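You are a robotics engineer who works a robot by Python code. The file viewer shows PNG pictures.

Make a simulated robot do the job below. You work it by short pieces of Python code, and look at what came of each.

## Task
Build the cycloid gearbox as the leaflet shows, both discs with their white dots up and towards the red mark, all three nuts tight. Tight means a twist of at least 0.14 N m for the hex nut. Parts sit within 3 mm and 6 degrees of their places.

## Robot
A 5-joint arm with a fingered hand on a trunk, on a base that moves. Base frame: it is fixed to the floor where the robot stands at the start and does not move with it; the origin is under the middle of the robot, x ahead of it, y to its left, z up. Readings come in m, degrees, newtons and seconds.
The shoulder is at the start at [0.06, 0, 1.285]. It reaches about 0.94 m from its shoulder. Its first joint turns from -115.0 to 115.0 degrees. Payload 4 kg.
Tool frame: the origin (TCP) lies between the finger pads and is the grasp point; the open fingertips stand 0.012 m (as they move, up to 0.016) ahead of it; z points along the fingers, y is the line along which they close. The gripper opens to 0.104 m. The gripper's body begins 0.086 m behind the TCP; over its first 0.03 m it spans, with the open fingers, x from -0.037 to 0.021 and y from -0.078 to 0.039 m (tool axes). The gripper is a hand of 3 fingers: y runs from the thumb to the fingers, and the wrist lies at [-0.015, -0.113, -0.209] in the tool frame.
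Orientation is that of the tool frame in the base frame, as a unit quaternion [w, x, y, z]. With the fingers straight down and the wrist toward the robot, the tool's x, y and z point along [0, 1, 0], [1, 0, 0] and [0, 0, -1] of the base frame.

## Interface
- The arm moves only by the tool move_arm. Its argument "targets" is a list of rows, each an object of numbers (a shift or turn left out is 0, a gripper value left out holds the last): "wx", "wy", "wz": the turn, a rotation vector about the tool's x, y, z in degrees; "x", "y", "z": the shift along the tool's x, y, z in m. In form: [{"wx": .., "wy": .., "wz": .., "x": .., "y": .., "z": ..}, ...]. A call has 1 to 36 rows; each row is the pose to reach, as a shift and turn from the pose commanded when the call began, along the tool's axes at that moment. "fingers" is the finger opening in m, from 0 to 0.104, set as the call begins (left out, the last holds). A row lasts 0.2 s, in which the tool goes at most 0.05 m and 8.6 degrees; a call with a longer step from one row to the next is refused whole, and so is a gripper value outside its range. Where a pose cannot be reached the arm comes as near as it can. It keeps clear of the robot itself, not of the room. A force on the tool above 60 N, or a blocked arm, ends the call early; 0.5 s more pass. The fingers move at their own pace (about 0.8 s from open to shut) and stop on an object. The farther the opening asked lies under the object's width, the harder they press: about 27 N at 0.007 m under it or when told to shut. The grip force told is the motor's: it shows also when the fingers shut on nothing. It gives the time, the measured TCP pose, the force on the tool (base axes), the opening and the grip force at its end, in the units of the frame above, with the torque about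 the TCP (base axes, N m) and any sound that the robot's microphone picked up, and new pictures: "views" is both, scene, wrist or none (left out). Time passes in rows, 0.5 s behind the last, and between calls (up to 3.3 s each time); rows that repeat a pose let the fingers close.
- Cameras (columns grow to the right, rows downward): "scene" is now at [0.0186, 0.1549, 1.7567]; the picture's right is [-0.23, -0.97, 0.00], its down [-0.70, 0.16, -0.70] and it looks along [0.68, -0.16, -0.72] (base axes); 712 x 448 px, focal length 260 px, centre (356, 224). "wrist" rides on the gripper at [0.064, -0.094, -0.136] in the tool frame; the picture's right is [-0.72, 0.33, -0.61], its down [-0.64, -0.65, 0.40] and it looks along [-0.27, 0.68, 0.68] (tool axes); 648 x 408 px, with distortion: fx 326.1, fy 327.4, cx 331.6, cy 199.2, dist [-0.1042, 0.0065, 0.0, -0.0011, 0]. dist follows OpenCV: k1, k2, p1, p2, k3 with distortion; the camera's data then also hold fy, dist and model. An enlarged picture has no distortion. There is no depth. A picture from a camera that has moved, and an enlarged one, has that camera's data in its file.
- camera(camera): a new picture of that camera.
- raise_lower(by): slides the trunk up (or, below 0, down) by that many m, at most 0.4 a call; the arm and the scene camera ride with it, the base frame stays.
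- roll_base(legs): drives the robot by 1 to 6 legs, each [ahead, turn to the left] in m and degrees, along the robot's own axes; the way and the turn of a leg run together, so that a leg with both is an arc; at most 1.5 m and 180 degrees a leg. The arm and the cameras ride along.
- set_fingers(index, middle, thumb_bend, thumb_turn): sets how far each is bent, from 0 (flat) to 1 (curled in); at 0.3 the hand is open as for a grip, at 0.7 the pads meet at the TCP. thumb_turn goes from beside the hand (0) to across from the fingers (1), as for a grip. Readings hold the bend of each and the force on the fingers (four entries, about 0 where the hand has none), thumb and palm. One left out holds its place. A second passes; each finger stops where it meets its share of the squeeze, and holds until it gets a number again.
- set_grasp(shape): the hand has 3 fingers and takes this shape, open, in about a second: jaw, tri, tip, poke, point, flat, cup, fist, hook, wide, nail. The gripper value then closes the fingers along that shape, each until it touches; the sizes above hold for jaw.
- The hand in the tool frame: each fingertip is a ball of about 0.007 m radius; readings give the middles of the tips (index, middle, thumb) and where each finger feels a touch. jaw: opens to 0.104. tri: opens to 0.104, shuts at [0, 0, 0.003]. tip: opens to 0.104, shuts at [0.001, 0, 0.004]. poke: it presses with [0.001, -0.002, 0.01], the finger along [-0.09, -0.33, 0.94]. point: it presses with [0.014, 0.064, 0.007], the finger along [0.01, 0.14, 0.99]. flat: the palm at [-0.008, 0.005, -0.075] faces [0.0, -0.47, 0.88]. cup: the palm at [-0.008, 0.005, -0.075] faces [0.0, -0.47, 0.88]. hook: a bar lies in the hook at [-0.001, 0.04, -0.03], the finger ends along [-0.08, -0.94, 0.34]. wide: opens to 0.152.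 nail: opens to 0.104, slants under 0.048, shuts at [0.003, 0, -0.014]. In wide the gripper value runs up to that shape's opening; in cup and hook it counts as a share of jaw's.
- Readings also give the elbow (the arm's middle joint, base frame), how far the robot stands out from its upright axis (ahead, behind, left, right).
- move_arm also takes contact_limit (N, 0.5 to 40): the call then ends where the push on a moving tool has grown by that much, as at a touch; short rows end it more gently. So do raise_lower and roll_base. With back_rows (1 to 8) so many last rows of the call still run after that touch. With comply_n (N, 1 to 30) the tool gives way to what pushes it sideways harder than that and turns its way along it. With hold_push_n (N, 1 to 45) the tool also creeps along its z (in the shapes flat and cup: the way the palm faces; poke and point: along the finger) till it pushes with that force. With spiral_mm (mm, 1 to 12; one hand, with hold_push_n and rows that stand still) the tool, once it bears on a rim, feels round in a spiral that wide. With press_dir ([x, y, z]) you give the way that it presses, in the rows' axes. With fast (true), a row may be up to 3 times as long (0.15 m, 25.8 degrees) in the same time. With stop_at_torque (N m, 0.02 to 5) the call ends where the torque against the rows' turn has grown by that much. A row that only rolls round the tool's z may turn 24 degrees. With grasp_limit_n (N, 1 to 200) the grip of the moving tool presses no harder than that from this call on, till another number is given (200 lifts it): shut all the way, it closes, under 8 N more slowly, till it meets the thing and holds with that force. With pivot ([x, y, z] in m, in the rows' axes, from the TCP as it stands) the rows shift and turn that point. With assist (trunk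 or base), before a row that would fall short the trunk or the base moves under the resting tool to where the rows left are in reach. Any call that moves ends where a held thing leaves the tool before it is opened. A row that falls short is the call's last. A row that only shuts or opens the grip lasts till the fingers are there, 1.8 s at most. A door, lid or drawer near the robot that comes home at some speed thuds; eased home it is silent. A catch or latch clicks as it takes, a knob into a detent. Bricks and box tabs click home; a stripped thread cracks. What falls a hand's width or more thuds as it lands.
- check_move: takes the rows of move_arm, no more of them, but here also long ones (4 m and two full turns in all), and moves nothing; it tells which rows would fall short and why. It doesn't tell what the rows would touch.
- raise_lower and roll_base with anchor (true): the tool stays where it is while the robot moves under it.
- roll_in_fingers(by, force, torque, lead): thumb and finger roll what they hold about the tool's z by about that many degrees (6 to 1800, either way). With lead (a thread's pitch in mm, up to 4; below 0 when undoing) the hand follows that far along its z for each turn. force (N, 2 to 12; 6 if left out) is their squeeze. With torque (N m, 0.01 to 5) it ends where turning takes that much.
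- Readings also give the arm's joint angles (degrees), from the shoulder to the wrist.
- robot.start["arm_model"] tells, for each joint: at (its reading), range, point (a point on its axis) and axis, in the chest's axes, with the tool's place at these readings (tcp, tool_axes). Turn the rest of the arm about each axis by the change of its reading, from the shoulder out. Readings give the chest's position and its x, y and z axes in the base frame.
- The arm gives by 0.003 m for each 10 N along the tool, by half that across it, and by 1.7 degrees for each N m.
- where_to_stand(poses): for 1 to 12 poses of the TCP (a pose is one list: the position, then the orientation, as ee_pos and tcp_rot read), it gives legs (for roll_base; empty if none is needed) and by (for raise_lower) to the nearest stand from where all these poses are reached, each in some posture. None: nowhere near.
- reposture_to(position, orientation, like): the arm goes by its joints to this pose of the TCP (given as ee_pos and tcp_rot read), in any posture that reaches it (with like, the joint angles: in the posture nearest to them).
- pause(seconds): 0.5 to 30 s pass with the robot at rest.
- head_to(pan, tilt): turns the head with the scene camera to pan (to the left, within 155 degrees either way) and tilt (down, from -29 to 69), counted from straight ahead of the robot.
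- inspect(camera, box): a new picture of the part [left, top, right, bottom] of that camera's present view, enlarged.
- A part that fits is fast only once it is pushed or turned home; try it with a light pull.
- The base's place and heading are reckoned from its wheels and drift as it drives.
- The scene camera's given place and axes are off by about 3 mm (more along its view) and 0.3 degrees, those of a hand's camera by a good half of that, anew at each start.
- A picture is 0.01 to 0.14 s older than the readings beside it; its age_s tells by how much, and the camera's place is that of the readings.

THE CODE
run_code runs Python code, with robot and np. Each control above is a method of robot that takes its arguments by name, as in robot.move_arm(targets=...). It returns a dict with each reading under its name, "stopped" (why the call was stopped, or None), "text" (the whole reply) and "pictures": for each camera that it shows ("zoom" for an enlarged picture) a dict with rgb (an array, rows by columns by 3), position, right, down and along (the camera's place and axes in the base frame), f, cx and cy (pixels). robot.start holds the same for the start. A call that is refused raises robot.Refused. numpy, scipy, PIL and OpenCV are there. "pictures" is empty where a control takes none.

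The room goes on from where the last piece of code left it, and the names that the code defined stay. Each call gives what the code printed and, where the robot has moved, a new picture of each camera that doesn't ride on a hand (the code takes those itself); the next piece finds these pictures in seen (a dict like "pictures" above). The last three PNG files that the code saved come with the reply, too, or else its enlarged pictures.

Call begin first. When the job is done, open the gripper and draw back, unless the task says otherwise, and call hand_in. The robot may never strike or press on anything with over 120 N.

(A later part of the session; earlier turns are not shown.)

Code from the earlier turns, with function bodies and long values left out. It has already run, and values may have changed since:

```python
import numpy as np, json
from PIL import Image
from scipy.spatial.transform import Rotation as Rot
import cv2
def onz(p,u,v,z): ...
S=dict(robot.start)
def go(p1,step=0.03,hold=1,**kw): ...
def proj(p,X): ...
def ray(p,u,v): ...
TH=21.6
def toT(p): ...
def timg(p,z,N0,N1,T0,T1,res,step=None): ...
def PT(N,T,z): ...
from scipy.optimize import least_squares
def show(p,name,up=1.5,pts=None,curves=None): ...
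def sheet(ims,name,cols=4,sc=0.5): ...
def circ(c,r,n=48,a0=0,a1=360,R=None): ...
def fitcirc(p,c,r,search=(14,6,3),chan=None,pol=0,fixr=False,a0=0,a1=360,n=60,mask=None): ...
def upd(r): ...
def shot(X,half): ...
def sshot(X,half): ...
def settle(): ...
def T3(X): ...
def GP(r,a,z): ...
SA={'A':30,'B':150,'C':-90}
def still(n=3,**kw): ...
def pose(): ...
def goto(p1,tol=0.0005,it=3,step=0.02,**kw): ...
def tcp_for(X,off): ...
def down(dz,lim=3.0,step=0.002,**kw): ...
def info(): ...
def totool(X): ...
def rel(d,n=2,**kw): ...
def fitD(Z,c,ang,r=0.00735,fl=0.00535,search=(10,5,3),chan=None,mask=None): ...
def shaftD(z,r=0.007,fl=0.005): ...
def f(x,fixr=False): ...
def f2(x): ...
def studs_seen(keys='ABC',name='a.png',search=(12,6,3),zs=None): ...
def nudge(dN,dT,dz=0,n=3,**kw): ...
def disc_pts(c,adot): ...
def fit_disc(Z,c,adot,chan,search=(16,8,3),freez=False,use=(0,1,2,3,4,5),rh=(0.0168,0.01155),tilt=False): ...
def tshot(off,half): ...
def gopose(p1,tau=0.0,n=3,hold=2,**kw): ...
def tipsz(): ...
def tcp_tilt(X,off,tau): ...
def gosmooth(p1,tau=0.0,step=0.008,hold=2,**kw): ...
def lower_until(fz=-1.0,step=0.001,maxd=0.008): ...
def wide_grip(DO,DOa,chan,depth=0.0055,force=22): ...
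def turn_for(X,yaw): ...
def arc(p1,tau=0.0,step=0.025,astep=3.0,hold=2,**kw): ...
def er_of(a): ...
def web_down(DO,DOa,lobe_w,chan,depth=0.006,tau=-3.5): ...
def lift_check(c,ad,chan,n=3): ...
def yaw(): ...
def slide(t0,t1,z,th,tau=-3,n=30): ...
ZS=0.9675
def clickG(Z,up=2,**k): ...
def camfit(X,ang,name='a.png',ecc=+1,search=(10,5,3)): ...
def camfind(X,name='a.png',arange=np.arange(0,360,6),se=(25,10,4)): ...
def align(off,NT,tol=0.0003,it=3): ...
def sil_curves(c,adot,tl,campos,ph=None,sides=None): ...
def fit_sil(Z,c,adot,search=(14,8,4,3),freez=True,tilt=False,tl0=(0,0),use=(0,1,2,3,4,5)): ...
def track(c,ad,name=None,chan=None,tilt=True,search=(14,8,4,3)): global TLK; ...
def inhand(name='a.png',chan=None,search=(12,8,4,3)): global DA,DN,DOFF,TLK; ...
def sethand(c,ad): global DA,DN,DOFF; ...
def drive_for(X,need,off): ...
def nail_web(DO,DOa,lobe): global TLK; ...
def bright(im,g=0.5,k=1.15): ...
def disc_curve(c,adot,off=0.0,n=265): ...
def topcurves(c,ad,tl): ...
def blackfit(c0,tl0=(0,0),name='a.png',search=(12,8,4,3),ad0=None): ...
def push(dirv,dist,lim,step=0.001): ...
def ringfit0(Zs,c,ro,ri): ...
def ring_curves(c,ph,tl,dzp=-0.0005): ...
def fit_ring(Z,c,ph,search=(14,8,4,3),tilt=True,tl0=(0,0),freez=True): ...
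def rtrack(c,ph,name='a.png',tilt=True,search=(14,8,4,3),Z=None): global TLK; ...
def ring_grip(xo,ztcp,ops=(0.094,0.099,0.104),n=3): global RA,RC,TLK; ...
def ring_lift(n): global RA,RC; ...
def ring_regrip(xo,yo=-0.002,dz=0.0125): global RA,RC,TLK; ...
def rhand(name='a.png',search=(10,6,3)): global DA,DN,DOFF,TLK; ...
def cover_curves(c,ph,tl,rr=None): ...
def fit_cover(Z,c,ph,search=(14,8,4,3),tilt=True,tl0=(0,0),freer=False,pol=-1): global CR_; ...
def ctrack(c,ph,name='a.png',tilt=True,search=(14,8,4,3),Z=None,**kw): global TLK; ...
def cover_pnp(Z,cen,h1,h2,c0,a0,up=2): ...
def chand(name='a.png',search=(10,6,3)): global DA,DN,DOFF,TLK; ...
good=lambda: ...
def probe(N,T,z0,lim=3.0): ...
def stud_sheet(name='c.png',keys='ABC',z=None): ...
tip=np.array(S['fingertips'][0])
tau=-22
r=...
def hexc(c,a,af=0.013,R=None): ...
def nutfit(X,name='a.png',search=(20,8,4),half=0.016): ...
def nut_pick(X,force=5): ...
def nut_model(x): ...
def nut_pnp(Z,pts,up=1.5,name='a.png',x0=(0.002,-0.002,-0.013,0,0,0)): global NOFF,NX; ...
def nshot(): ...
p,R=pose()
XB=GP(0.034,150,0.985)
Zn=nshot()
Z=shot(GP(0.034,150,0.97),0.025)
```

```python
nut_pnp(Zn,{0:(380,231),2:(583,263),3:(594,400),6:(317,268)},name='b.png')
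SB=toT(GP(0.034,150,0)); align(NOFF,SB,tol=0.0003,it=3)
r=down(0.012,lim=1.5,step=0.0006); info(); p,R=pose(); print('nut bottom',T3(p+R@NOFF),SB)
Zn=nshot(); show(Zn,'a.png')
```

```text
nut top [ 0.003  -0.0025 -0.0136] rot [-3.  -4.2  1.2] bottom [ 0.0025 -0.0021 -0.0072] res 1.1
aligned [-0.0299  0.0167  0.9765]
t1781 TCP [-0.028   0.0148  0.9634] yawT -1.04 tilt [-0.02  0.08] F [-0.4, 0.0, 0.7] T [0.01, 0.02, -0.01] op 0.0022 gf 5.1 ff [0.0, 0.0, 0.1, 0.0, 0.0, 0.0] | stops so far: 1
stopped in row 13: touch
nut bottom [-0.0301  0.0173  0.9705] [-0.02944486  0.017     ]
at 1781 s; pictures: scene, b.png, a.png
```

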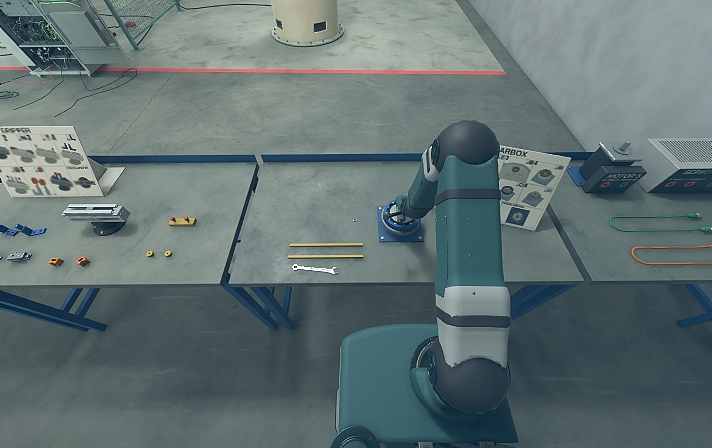

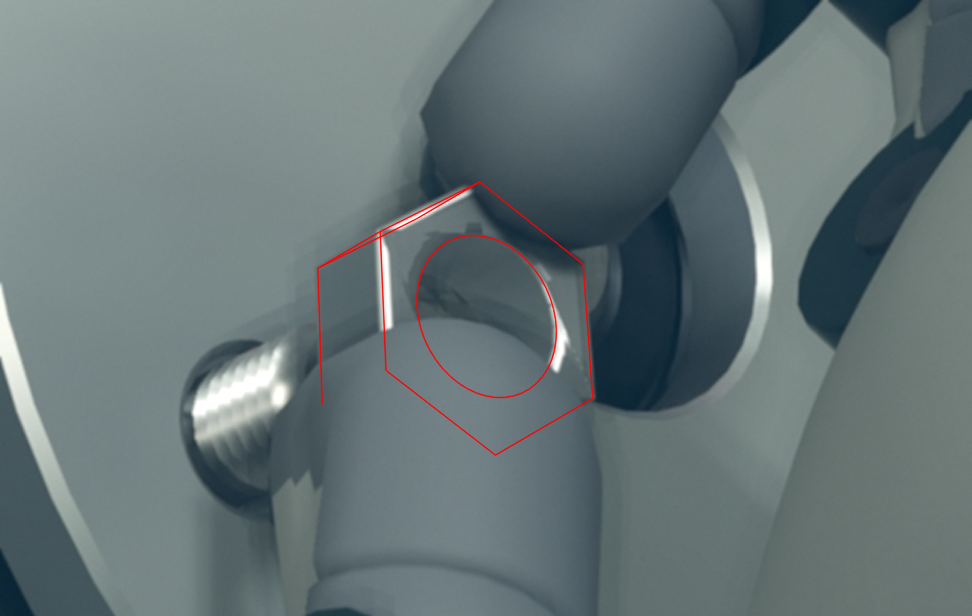

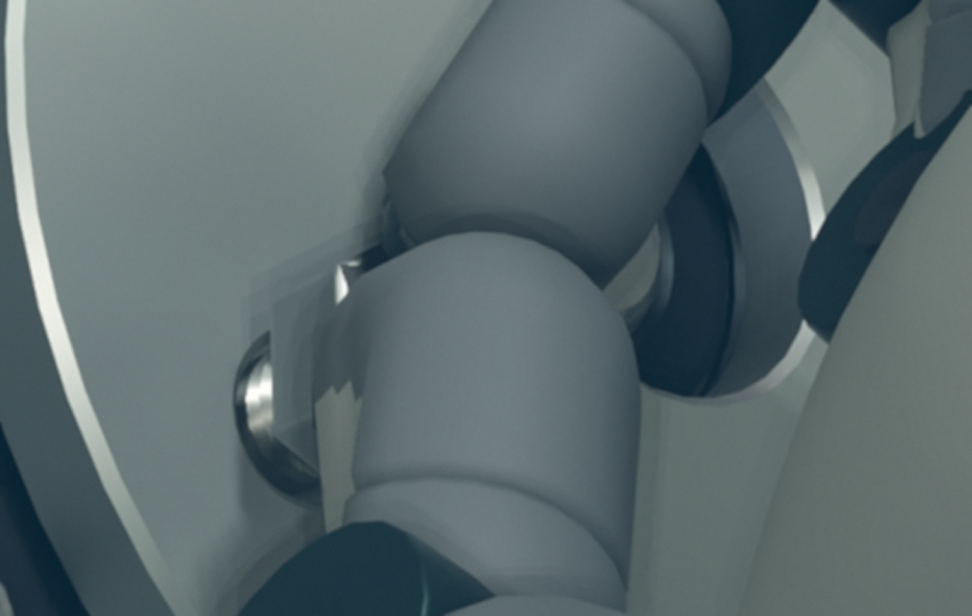

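```python
r=down(-0.012,lim=3,step=0.002); still(3,fingers=0.04); p,R=pose(); go(p+[0,0,0.02],hold=2); settle(); info()
Z=shot(GP(0.034,150,0.968),0.018); show(Z,'a.png',curves=[circ(GP(0.034,150,ZS),0.003)])
Zs=sshot(GP(0.034,150,0.968),0.05); show(Zs,'b.png')
```

```text
t1785 TCP [-0.0274  0.0148  0.9947] yawT -1.04 tilt [-0.02  0.09] F [-1.1, -1.1, 0.4] T [-0.02, 0.0, 0.03] op 0.0406 gf 0.0 ff [0.0, 0.0, 0.0, 0.0, 0.1, 0.0] | stops so far: 1
at 1785 s; pictures: scene, a.png, b.png
```

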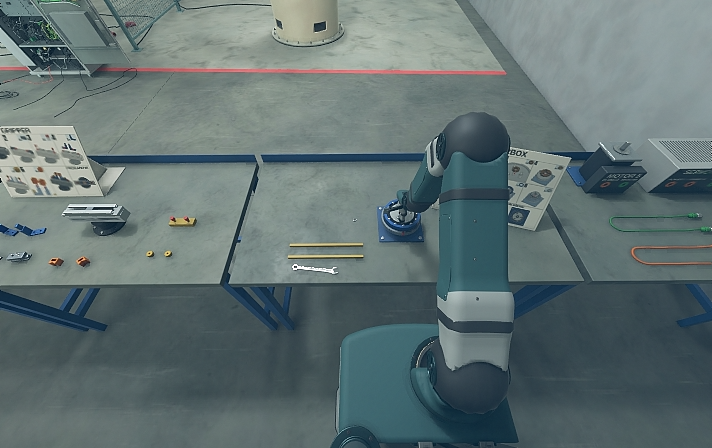

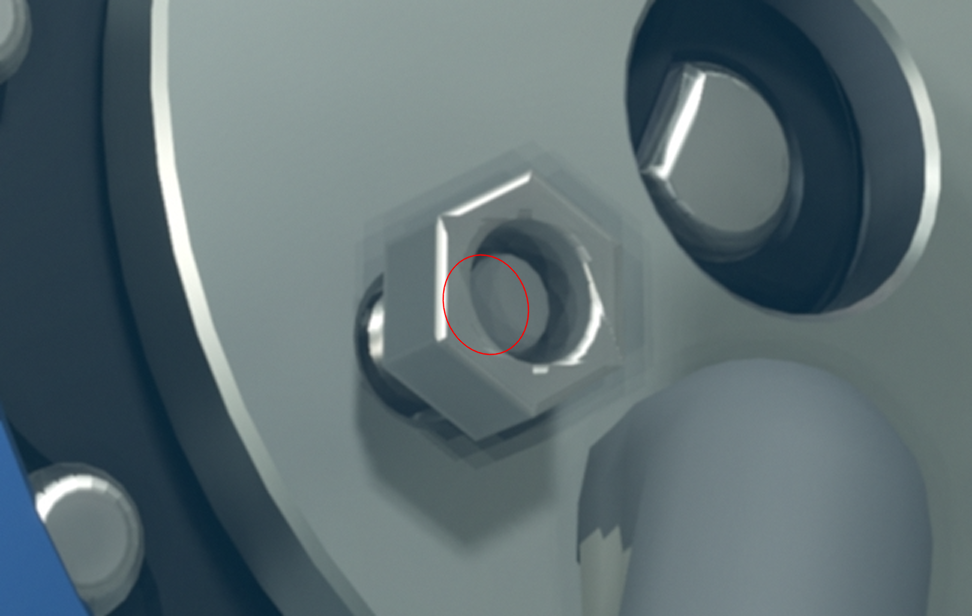

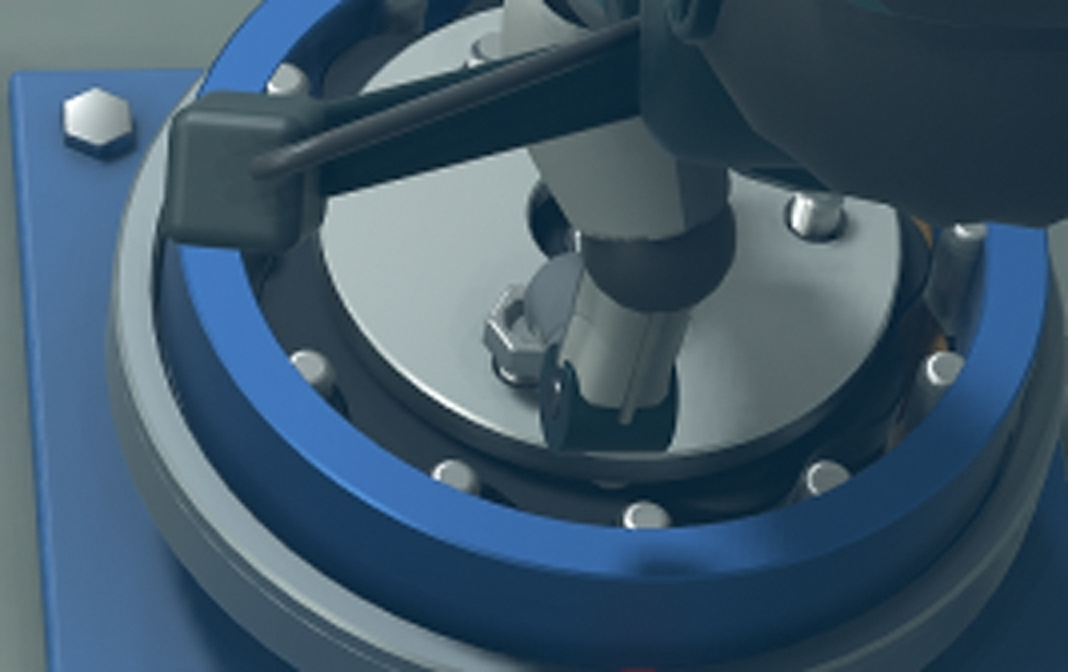

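```python
def nut_on(k,z,name='a.png',search=(20,8,4)):
    """bore circle of a nut on stud k; height from the known axis"""
    X=GP(0.034,SA[k],z); Z=shot(X,0.016); c,r,e,_=fitcirc(Z,X,0.0043,search=search,chan=(1,1,1),pol=1,fixr=True)
    o=np.array(Z['position']); v=(c-o); v/=v[2]; dz=((X-c)[:2]@v[:2])/(v[:2]@v[:2]); c2=c+dz*v
    print('   nut',k,T3(c2),'off axis mm',round(1000*np.linalg.norm((c2-X)[:2]),2),round(e,3))
    if name: show(Z,name,curves=[circ(c,0.0043)])
    return c2
NB=nut_on('B',0.971,'b.png')
NG=np.array([0.0027,-0.0008,-0.0142])
def nut_grip(k,ztop):
    still(3,fingers=0.024); X=GP(0.034,SA[k],ztop); goto(tcp_for(X+[0,0,0.012],NG)); align(NG,toT(X))
    p,R=pose(); r=down((p+R@NG)[2]-ztop,lim=2,step=0.001); align(NG,toT(X)); info()
nut_grip('B',0.9712); Zn=nshot(); show(Zn,'c.png')
r=upd(robot.roll_in_fingers(by=360,force=6,torque=0.2,lead=1.25)); info(); print(S['fingertips'])
Zn=nshot(); show(Zn,'a.png')
```

```text
nut B [-0.0297  0.0167  0.9722] off axis mm 0.37 0.044
aligned [-0.0306  0.0168  0.9835]
aligned [-0.0299  0.0165  0.9711]
t1798 TCP [-0.0291  0.0138  0.9569] yawT -0.87 tilt [-0.24 -0.18] F [-0.1, 0.2, 0.1] T [0.01, -0.01, -0.01] op 0.0239 gf 0.0 ff [0.1, 0.1, 0.0, 0.1, 0.1, 0.0] | stops so far: 1
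t1821 TCP [-0.0289  0.0136  0.9557] yawT -0.87 tilt [-0.26 -0.2 ] F [-0.7, 0.4, -0.6] T [0.04, -0.01, -0.01] op 0.0148 gf 0.0 ff [0.1, 0.0, 0.1, 0.0, 0.0, 0.0] | stops so far: 1
fingers rolled: 361.0
strokes: 10
[[0.0081, 0.0152, -0.0129], [-0.009, -0.0038, -0.0499], [-0.0019, -0.0154, -0.0149]]
at 1821 s; pictures: scene, b.png, c.png, a.png
```

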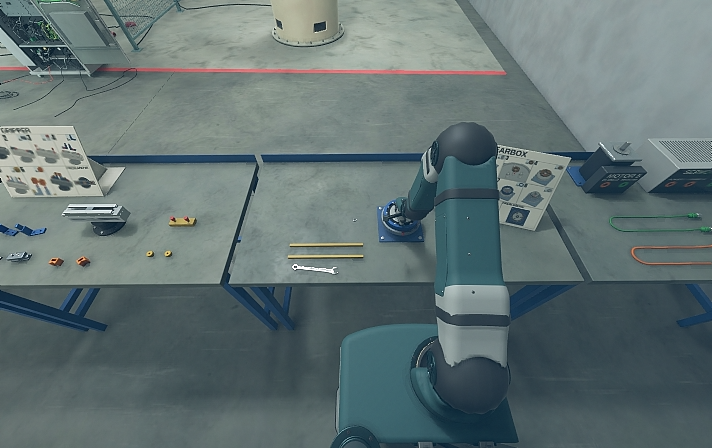

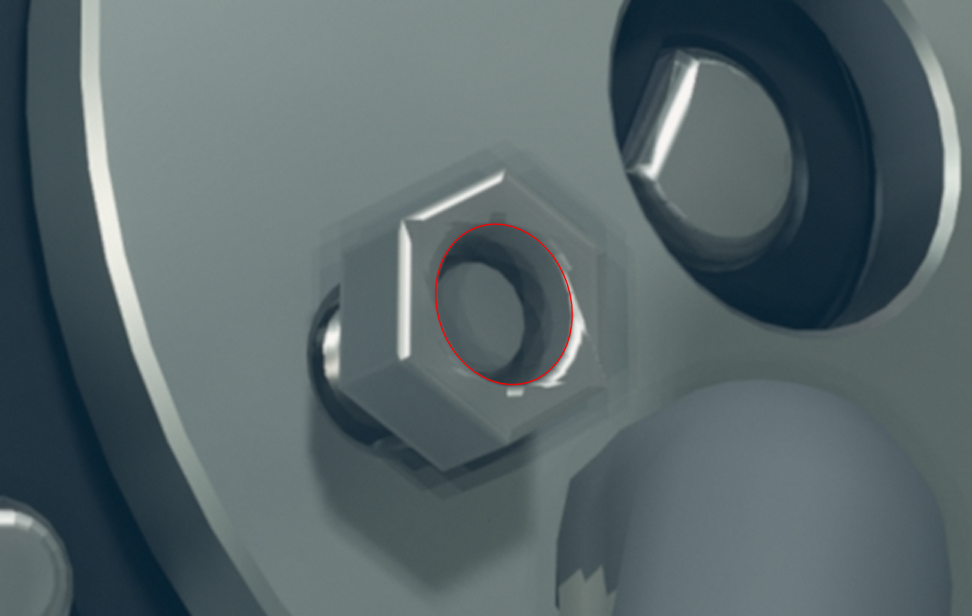

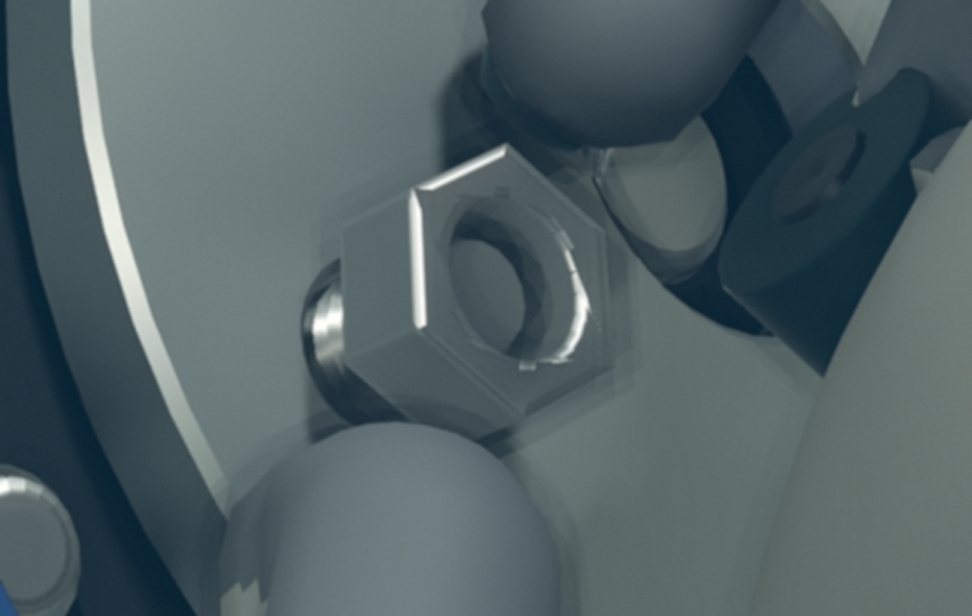

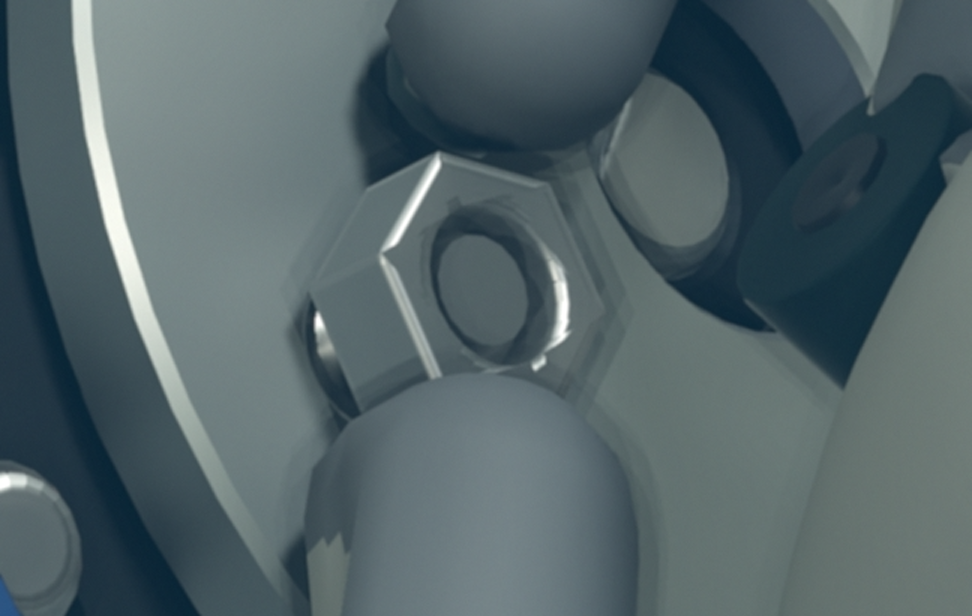

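```python
NB=nut_on('B',0.970,None,search=(12,6,3)); p,R=pose(); print('grip height',(p+R@NG)[2])
r=upd(robot.roll_in_fingers(by=360,force=6,torque=0.2,lead=1.8)); info(); print(S['fingertips'])
NB=nut_on('B',0.968,'a.png',search=(12,6,3)); p,R=pose(); print('grip height',T3(p+R@NG))
```

```text
nut B [-0.0294  0.0171  0.9693] off axis mm 0.07 0.109
grip height 0.9698588969003871
t1845 TCP [-0.0292  0.0138  0.9548] yawT -0.86 tilt [-0.26 -0.2 ] F [-0.3, 0.7, -0.2] T [-0.01, -0.01, 0.01] op 0.017 gf 0.0 ff [0.0, 0.0, 0.1, 0.0, 0.0, 0.0] | stops so far: 1
fingers rolled: 360.0
strokes: 11
[[0.0091, 0.015, -0.0135], [-0.0084, -0.0027, -0.0492], [-0.002, -0.0149, -0.016]]
   nut B [-0.0295  0.0169  0.9673] off axis mm 0.12 0.044
grip height [-0.0299  0.0166  0.969 ]
at 1845 s; pictures: scene, a.png
```

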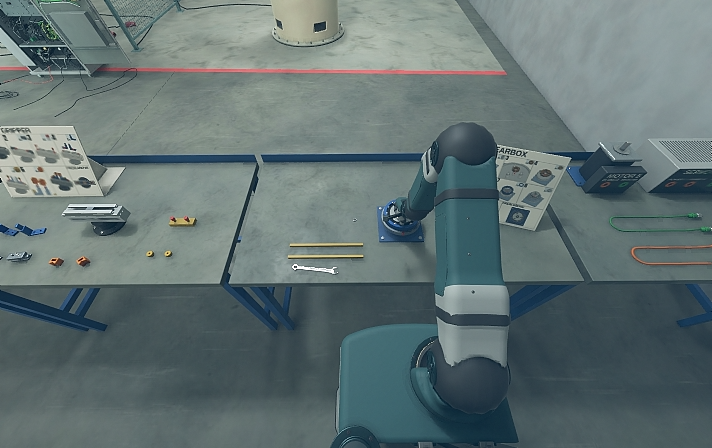

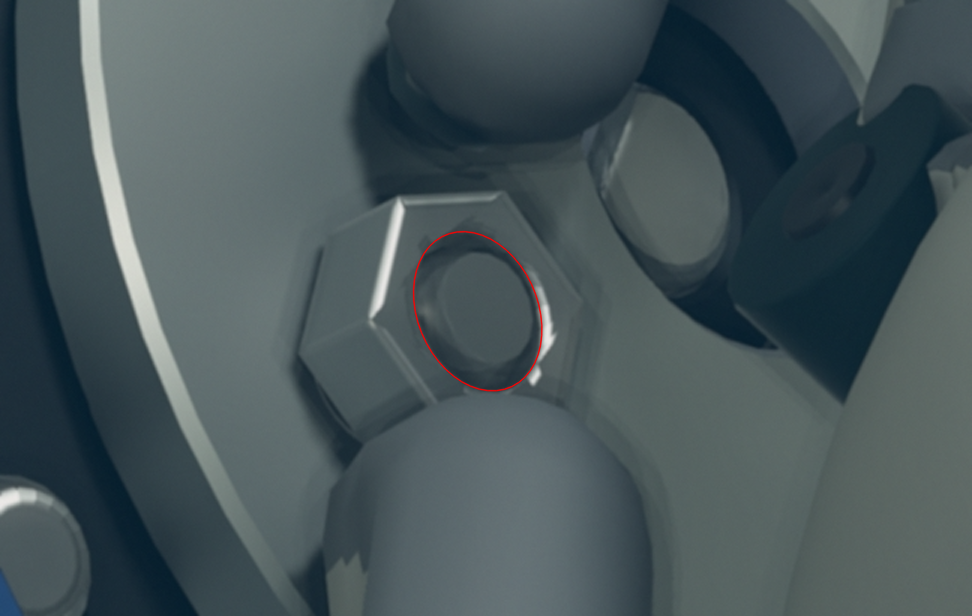

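```python
r=down(0.002,lim=2,step=0.0005); info()
r=upd(robot.roll_in_fingers(by=720,force=6,torque=0.2,lead=1.25)); info(); print(r['text'][-400:]); print(S['fingertips'])
NB=nut_on('B',0.966,'a.png',search=(12,6,3)); p,R=pose(); print('grip height',T3(p+R@NG))
```

```text
t1846 TCP [-0.0291  0.0136  0.9524] yawT -0.87 tilt [-0.21 -0.15] F [1.0, -0.6, -0.1] T [-0.02, -0.01, 0.05] op 0.0201 gf 0.0 ff [0.8, 0.0, 0.0, 0.1, 0.0, 0.0] | stops so far: 1
t1884 TCP [-0.0273  0.0133  0.9553] yawT 1.61 tilt [-2.   -0.08] F [0.3, 0.5, -0.1] T [-0.03, -0.02, -0.01] op 0.0317 gf 0.0 ff [0.1, 0.0, 0.0, 0.1, 0.0, 0.0] | stops so far: 1
fingers rolled: 118.0
strokes: 3
stopped: it turns too hard, or the strokes slip, at about 0.01 N m
 travel left (down, up): [-0.83, 0.16]
robot x, y, heading: [-0.7544, -0.3323, 10.0]
stands out: [0.676, 0.286, 0.326, 0.326]
chest position: [-0.7556, -0.3316, 1.3163]
chest axes: [[0.9845, 0.1753, -0.0001], [-0.1753, 0.9845, -0.0002], [0.0, 0.0002, 1.0]]
head pan, tilt: [0.0, 54.9]
stops so far: 1
fingers rolled: 118.0
strokes: 3
stopped: it turns too hard, or the strokes slip, at about 0.01 N m
[[0.0021, 0.0228, -0.0129], [-0.0089, -0.0037, -0.0468], [0.0016, -0.0237, -0.0147]]
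   nut B [-0.0295  0.0169  0.9673] off axis mm 0.09 0.108
grip height [-0.0282  0.0165  0.9694]
at 1884 s; pictures: scene, a.png
```

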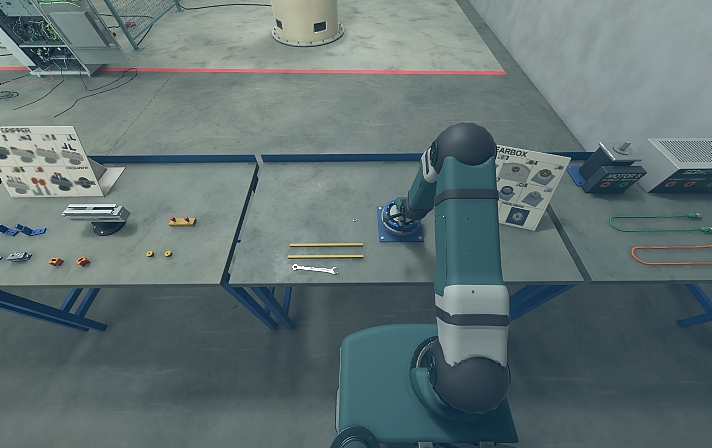

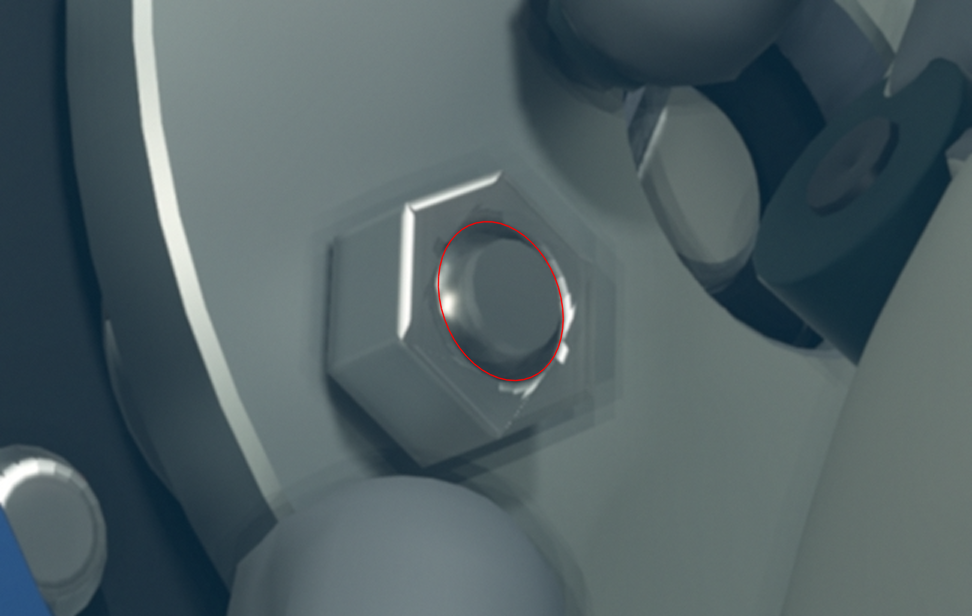

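```python
down(-0.015,lim=3,step=0.003); still(3,fingers=0.09)
views=[]
for P in ((0.0,-0.035,1.0),(-0.09,0.03,0.985)):
    go(PT(*P),hold=2); settle(); Zv=shot(GP(0.034,150,0.963),0.012); Zv['A']=shot(GP(0.034,30,0.963),0.012); views.append(Zv); print(T3(np.array(Zv['position'])))
sheet([cv2.normalize(np.asarray(v['rgb']),None,0,255,cv2.NORM_MINMAX) for v in (views[0],views[1],views[0]['A'],views[1]['A'])],'a.png',cols=2,sc=1.2)
```

```text
[-0.0864  0.0411  1.1361]
[-0.1863  0.0953  1.1213]
at 1891 s; pictures: scene, a.png
```

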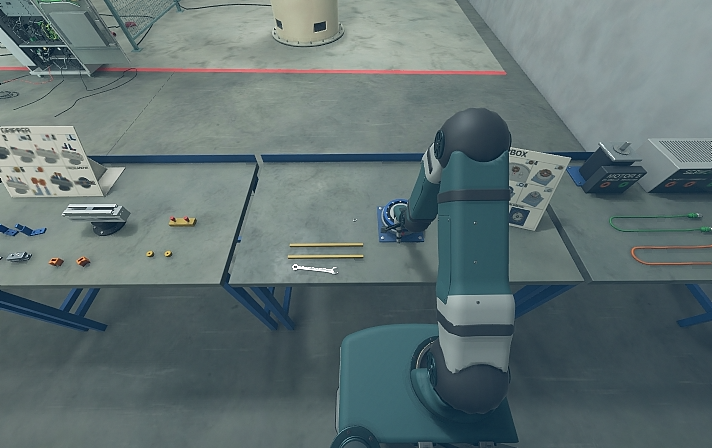

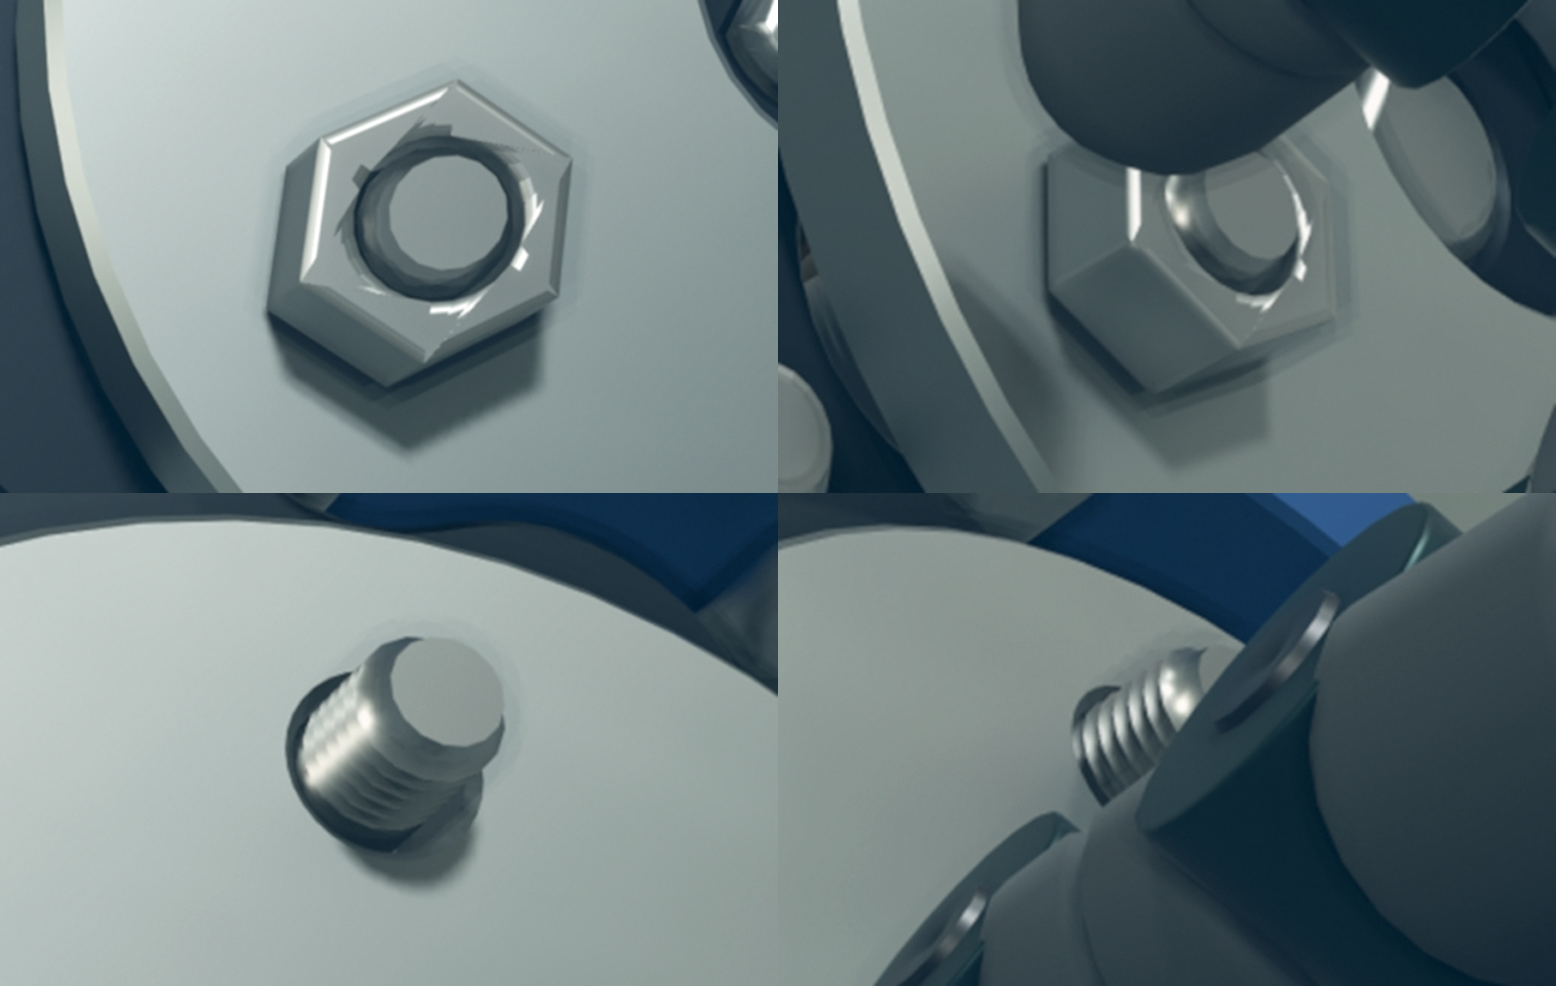

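```python
def hdiff(Z,ptop,pbot,ztop,off=(0,0),up=1.2):
    A=onz(Z,(ptop[0]-off[0])/up,(ptop[1]-off[1])/up,ztop); o,d=ray(Z,(pbot[0]-off[0])/up,(pbot[1]-off[1])/up)
    t=((A-o)[:2]@d[:2])/(d[:2]@d[:2]); B=o+t*d; return round(1000*(ztop-B[2]),2),round(1000*np.linalg.norm((B-A)[:2]),2)
print('nut edge v2',hdiff(views[1],(1131,242),(1048,290),0.966,(778,0)),hdiff(views[1],(1238,350),(1153,396),0.966,(778,0)))
print('nut edge v1',hdiff(views[0],(301,283),(268,312),0.966),hdiff(views[0],(426,364),(388,387),0.966))
print('stud over nut v1',hdiff(views[0],(447,212),(438,219),ZS))
print('stud A over cover',hdiff(views[0]['A'],(447,692),(384,762),ZS,(0,493)))
Zv=views[0]['A']; c_=fitcirc(Zv,GP(0.034,30,0.959),0.0053,search=(25,10,4),fixr=True,a0=TH+70,a1=TH+260,chan=(1,1,1),pol=1); print(T3(c_[0]),c_[2])
s_=fitcirc(Zv,onz(Zv,447/1.2,(692-493)/1.2,ZS),0.00303,search=(5,3),fixr=True); print(T3(s_[0]))
show(Zv,'a.png',curves=[circ(c_[0],0.0053),circ(s_[0],0.00303),circ(np.r_[s_[0][:2],0.959],0.004)])
```

```text
nut edge v2 (np.float64(6.34), np.float64(0.02)) (np.float64(6.39), np.float64(0.01))
nut edge v1 (np.float64(6.5), np.float64(0.17)) (np.float64(6.43), np.float64(0.04))
stud over nut v1 (np.float64(1.55), np.float64(0.02))
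stud A over cover (np.float64(8.18), np.float64(0.35))
[0.0306 0.0161 0.959 ] 0.009238818482034707
[0.0307 0.0166 0.9675]
at 1891 s; pictures: a.png
```

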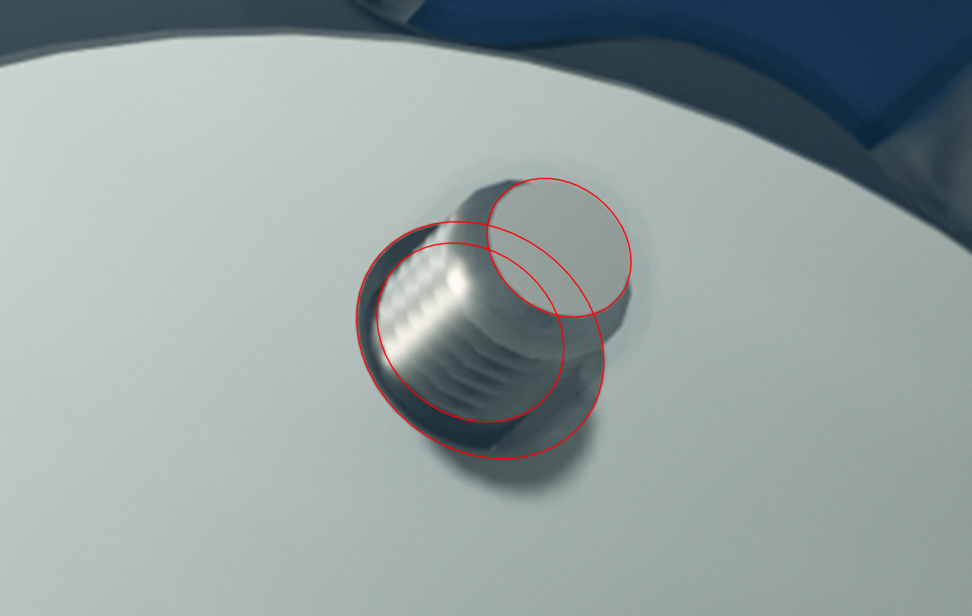

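```python
info()
```

```text
t1891 TCP [-0.0892  0.0299  0.9851] yawT 0.43 tilt [0.04 0.18] F [0.4, 0.8, 0.6] T [-0.01, 0.04, 0.0] op 0.0886 gf 0.0 ff [0.0, 0.0, 0.0, 0.1, 0.0, 0.0] | stops so far: 1
at 1891 s; pictures: none, as the robot has not moved
```

```python
Z=sshot(PT(0.1,-0.38,1.0),0.2); show(Z,'a.png')
Z=robot.camera(camera='scene')['pictures']['scene']; show(Z,'b.png')
Z=robot.camera(camera='wrist')['pictures']['wrist']; show(Z,'c.png')
print(S['text'])
```

```text
clock: 1890.8
ee_pos: [-0.2171, -0.2156, 0.9843]
tcp_rot: [0.001, 0.639, 0.769, 0.001]
wrist_force: [0.4, 0.8, 0.6]
mean force: [-0.1, 0.18, -0.23]
torque: [-0.01, 0.04, 0.0]
opening: 0.0886
grasp_force: 0.0
shape: nail
bend: [0.35, 0.93, 0.35, 0.98]
finger forces: [0.0, 0.0, 0.0, 0.1, 0.0, 0.0]
fingertips: [[0.0001, 0.053, 0.0038], [-0.0089, -0.0037, -0.0468], [0.0, -0.0536, 0.0032]]
joint angles: [-0.6, 44.4, 0.0, 123.4, 0.0, -25.0, 0.1]
elbow: [-0.4381, -0.2735, 1.5337]
trunk travel left (down, up): [-0.83, 0.16]
robot x, y, heading: [-0.7544, -0.3323, 10.0]
stands out: [0.61, 0.286, 0.326, 0.326]
chest position: [-0.7545, -0.3323, 1.3168]
chest axes: [[0.9845, 0.1753, -0.0001], [-0.1753, 0.9845, 0.0], [0.0001, 0.0001, 1.0]]
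head pan, tilt: [0.0, 54.9]
stops so far: 1
at 1891 s; pictures: a.png, b.png, c.png
```

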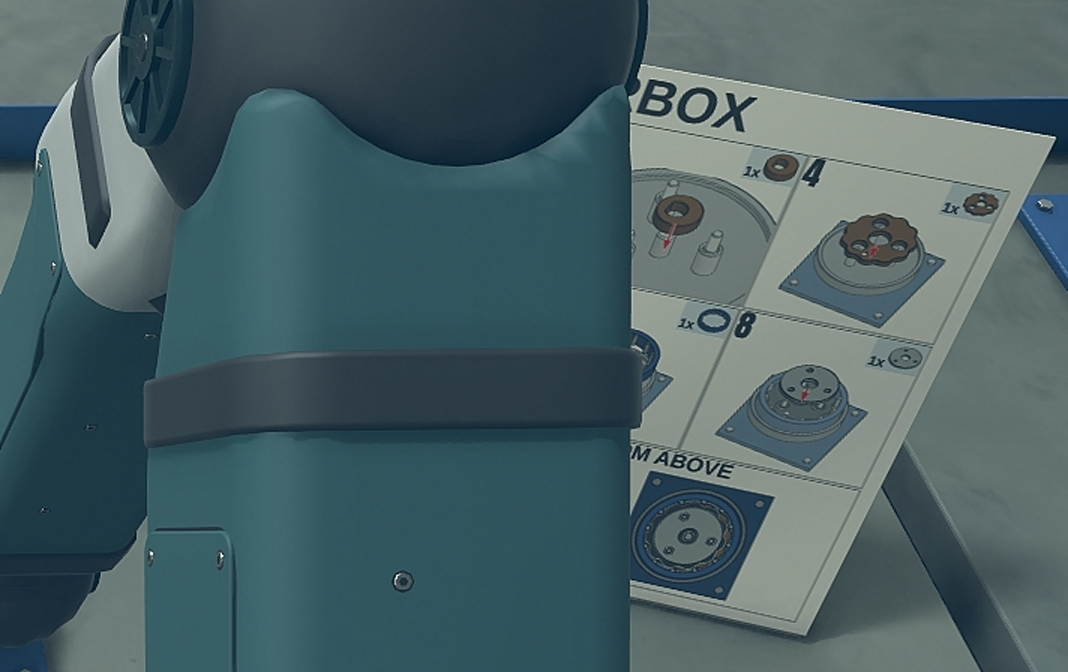

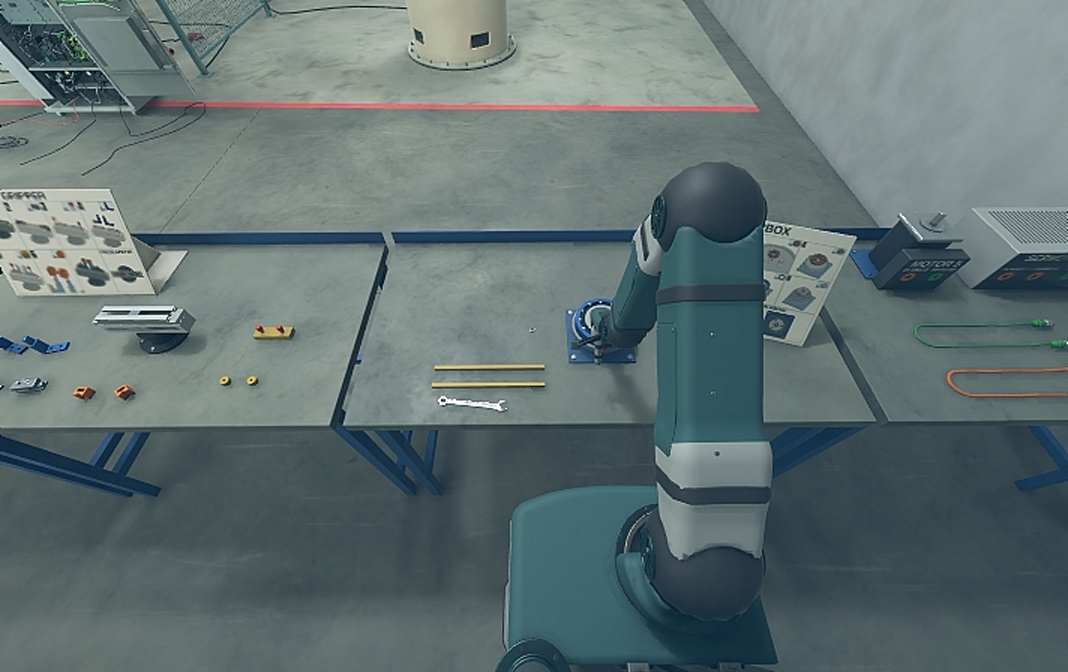

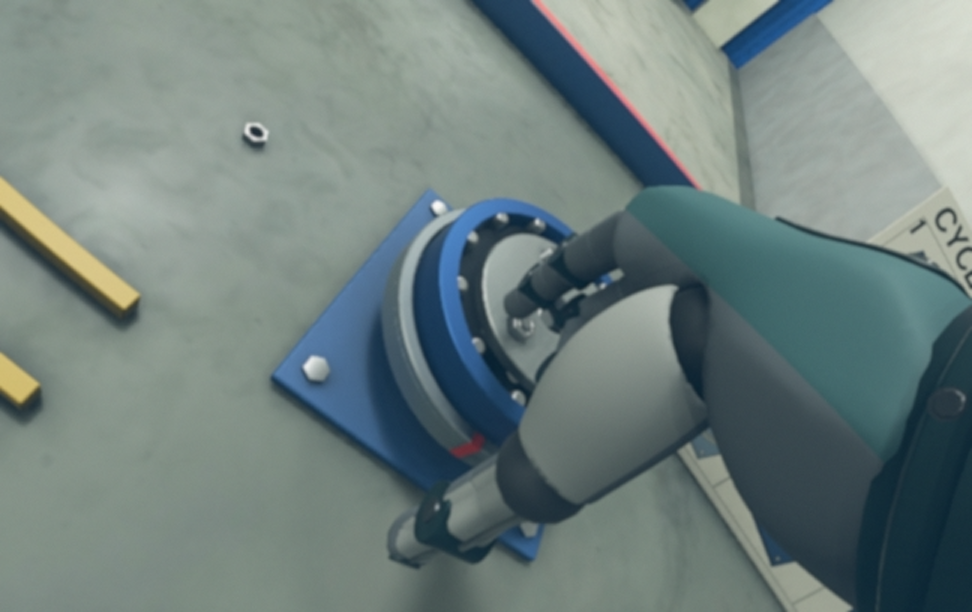

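```python
print(SA,NOFF,NG)
arc(PT(-0.09,0.03,1.0))
arc(tcp_for(PT(0.02,0.187,1.0),[0,0,0])); info()
still(4,fingers=0.024)
goto(PT(0.02,0.187,0.925)); info()
X3=nutfit(PT(0.02,0.187,0.8875),'a.png',search=(60,20,8,4),half=0.02)
Z=shot(X3,0.02); t=toT(X3); im=timg(Z,0.8875,t[0]-0.015,t[0]+0.015,t[1]-0.015,t[1]+0.015,0.00005); sheet([im],'b.png',cols=1,sc=1)
```

```text
{'A': 30, 'B': 150, 'C': -90} [ 0.0025338  -0.00213766 -0.00716906] [ 0.0027 -0.0008 -0.0142]
t1894 TCP [0.019  0.1874 1.001 ] yawT 15.28 tilt [-0.13  0.05] F [0.6, -0.5, 0.4] T [-0.02, 0.02, -0.01] op 0.0886 gf 0.0 ff [0.0, 0.0, 0.0, 0.0, 0.1, 0.0] | stops so far: 1
t1899 TCP [0.0203 0.1874 0.9251] yawT 14.68 tilt [0.23 0.1 ] F [0.0, -0.6, 0.4] T [0.01, -0.02, -0.01] op 0.0246 gf 0.0 ff [0.0, 0.1, 0.1, 0.0, 0.0, 0.0] | stops so far: 1
   nut [0.0207 0.1879 0.8875] tool [0.0002 0.0005 0.0376] 0.063
at 1899 s; pictures: scene, a.png, b.png
```

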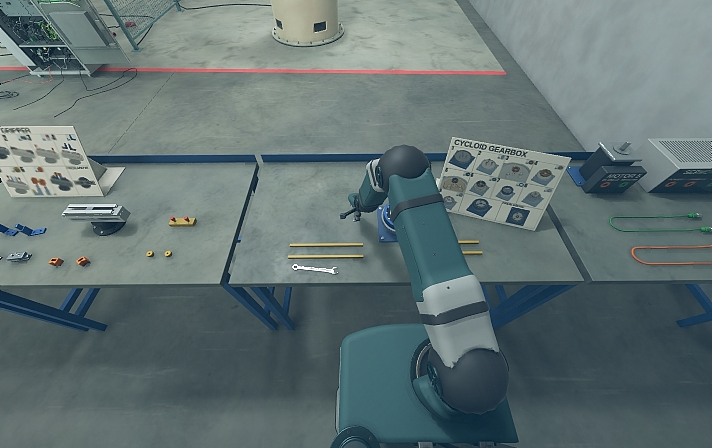

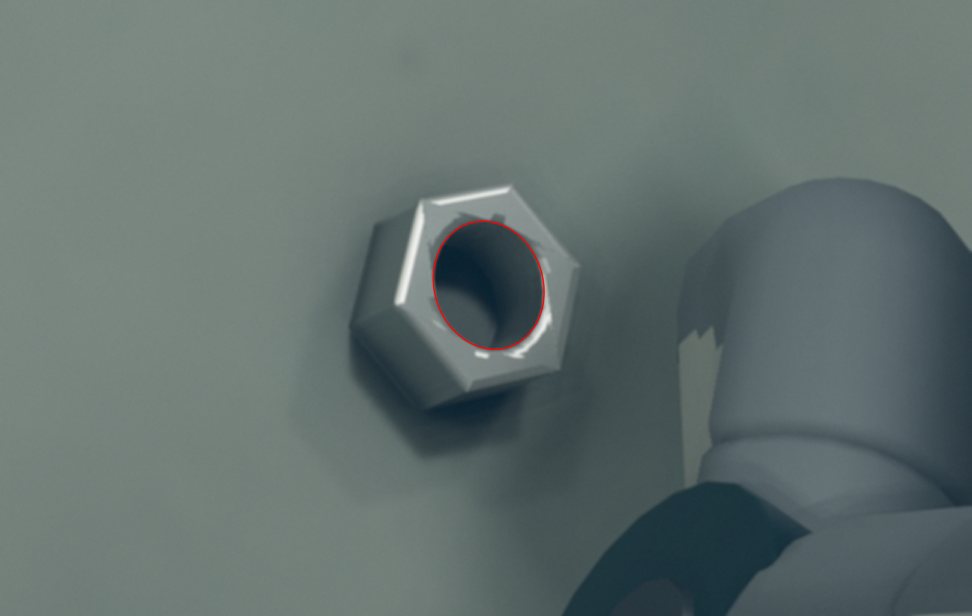

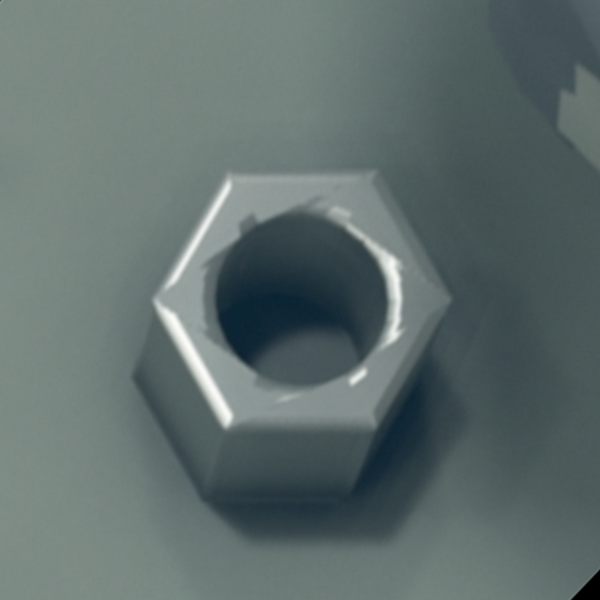

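```python
t0=S['clock']; nut_pick(X3); print(S['clock']-t0)
Zn=nshot(); show(Zn,'a.png')
```

```text
[[ 0.0012  0.0184 -0.0146]
 [-0.0089 -0.0037 -0.0468]
 [ 0.0031 -0.0198 -0.0151]]
   nut [0.0214 0.1869 0.8875] tool [ 0.0012 -0.0007 -0.0051] 0.151
t1908 TCP [0.0216 0.1861 0.8735] yawT 14.85 tilt [0.04 0.12] F [0.5, -1.4, 1.7] T [0.05, -0.01, -0.02] op 0.0237 gf 0.1 ff [2.0, 0.1, 0.0, 0.1, 0.0, 0.1] | stops so far: 1
stopped in row 12: touch
   nut [0.0202 0.1882 0.8875] tool [ 0.0024 -0.0008 -0.014 ] 0.051
t1909 TCP [0.0221 0.1863 0.8738] yawT 14.85 tilt [0.03 0.19] F [0.2, -1.2, 2.7] T [0.03, -0.02, -0.06] op 0.0237 gf 0.0 ff [3.0, 0.1, 0.0, 0.1, 0.1, 0.1] | stops so far: 1
t1911 TCP [0.0213 0.1857 0.873 ] yawT 14.86 tilt [0.03 0.12] F [-0.6, 0.0, 2.8] T [0.02, 0.0, 0.02] op 0.0102 gf 4.8 ff [6.7, 0.0, 0.1, 0.0, 4.8, 0.0] | stops so far: 1
[[0.0036, 0.0116, -0.0139], [-0.0082, -0.0029, -0.0558], [0.0032, -0.0137, -0.0159]] [[0.0046, 0.0081, -0.0115], None, [0.0006, -0.0086, -0.011]]
   nut [0.0193 0.1872 0.8875] tool [ 0.002  -0.0016 -0.0145] 0.053
t1913 TCP [0.0216 0.1856 0.8966] yawT 14.91 tilt [-0.01  0.11] F [0.3, 0.0, 0.8] T [0.0, -0.01, 0.02] op 0.0093 gf 4.9 ff [3.6, 0.0, 0.1, 0.0, 3.4, 0.0] | stops so far: 1
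[[0.0036, 0.0116, -0.0139], [-0.0093, -0.0032, -0.0568], [0.003, -0.0129, -0.0154]] [[0.0034, 0.0065, -0.0112], None, [0.0007, -0.0075, -0.0114]]
14.099999999999909
at 1913 s; pictures: scene, b.png, c.png, a.png
```

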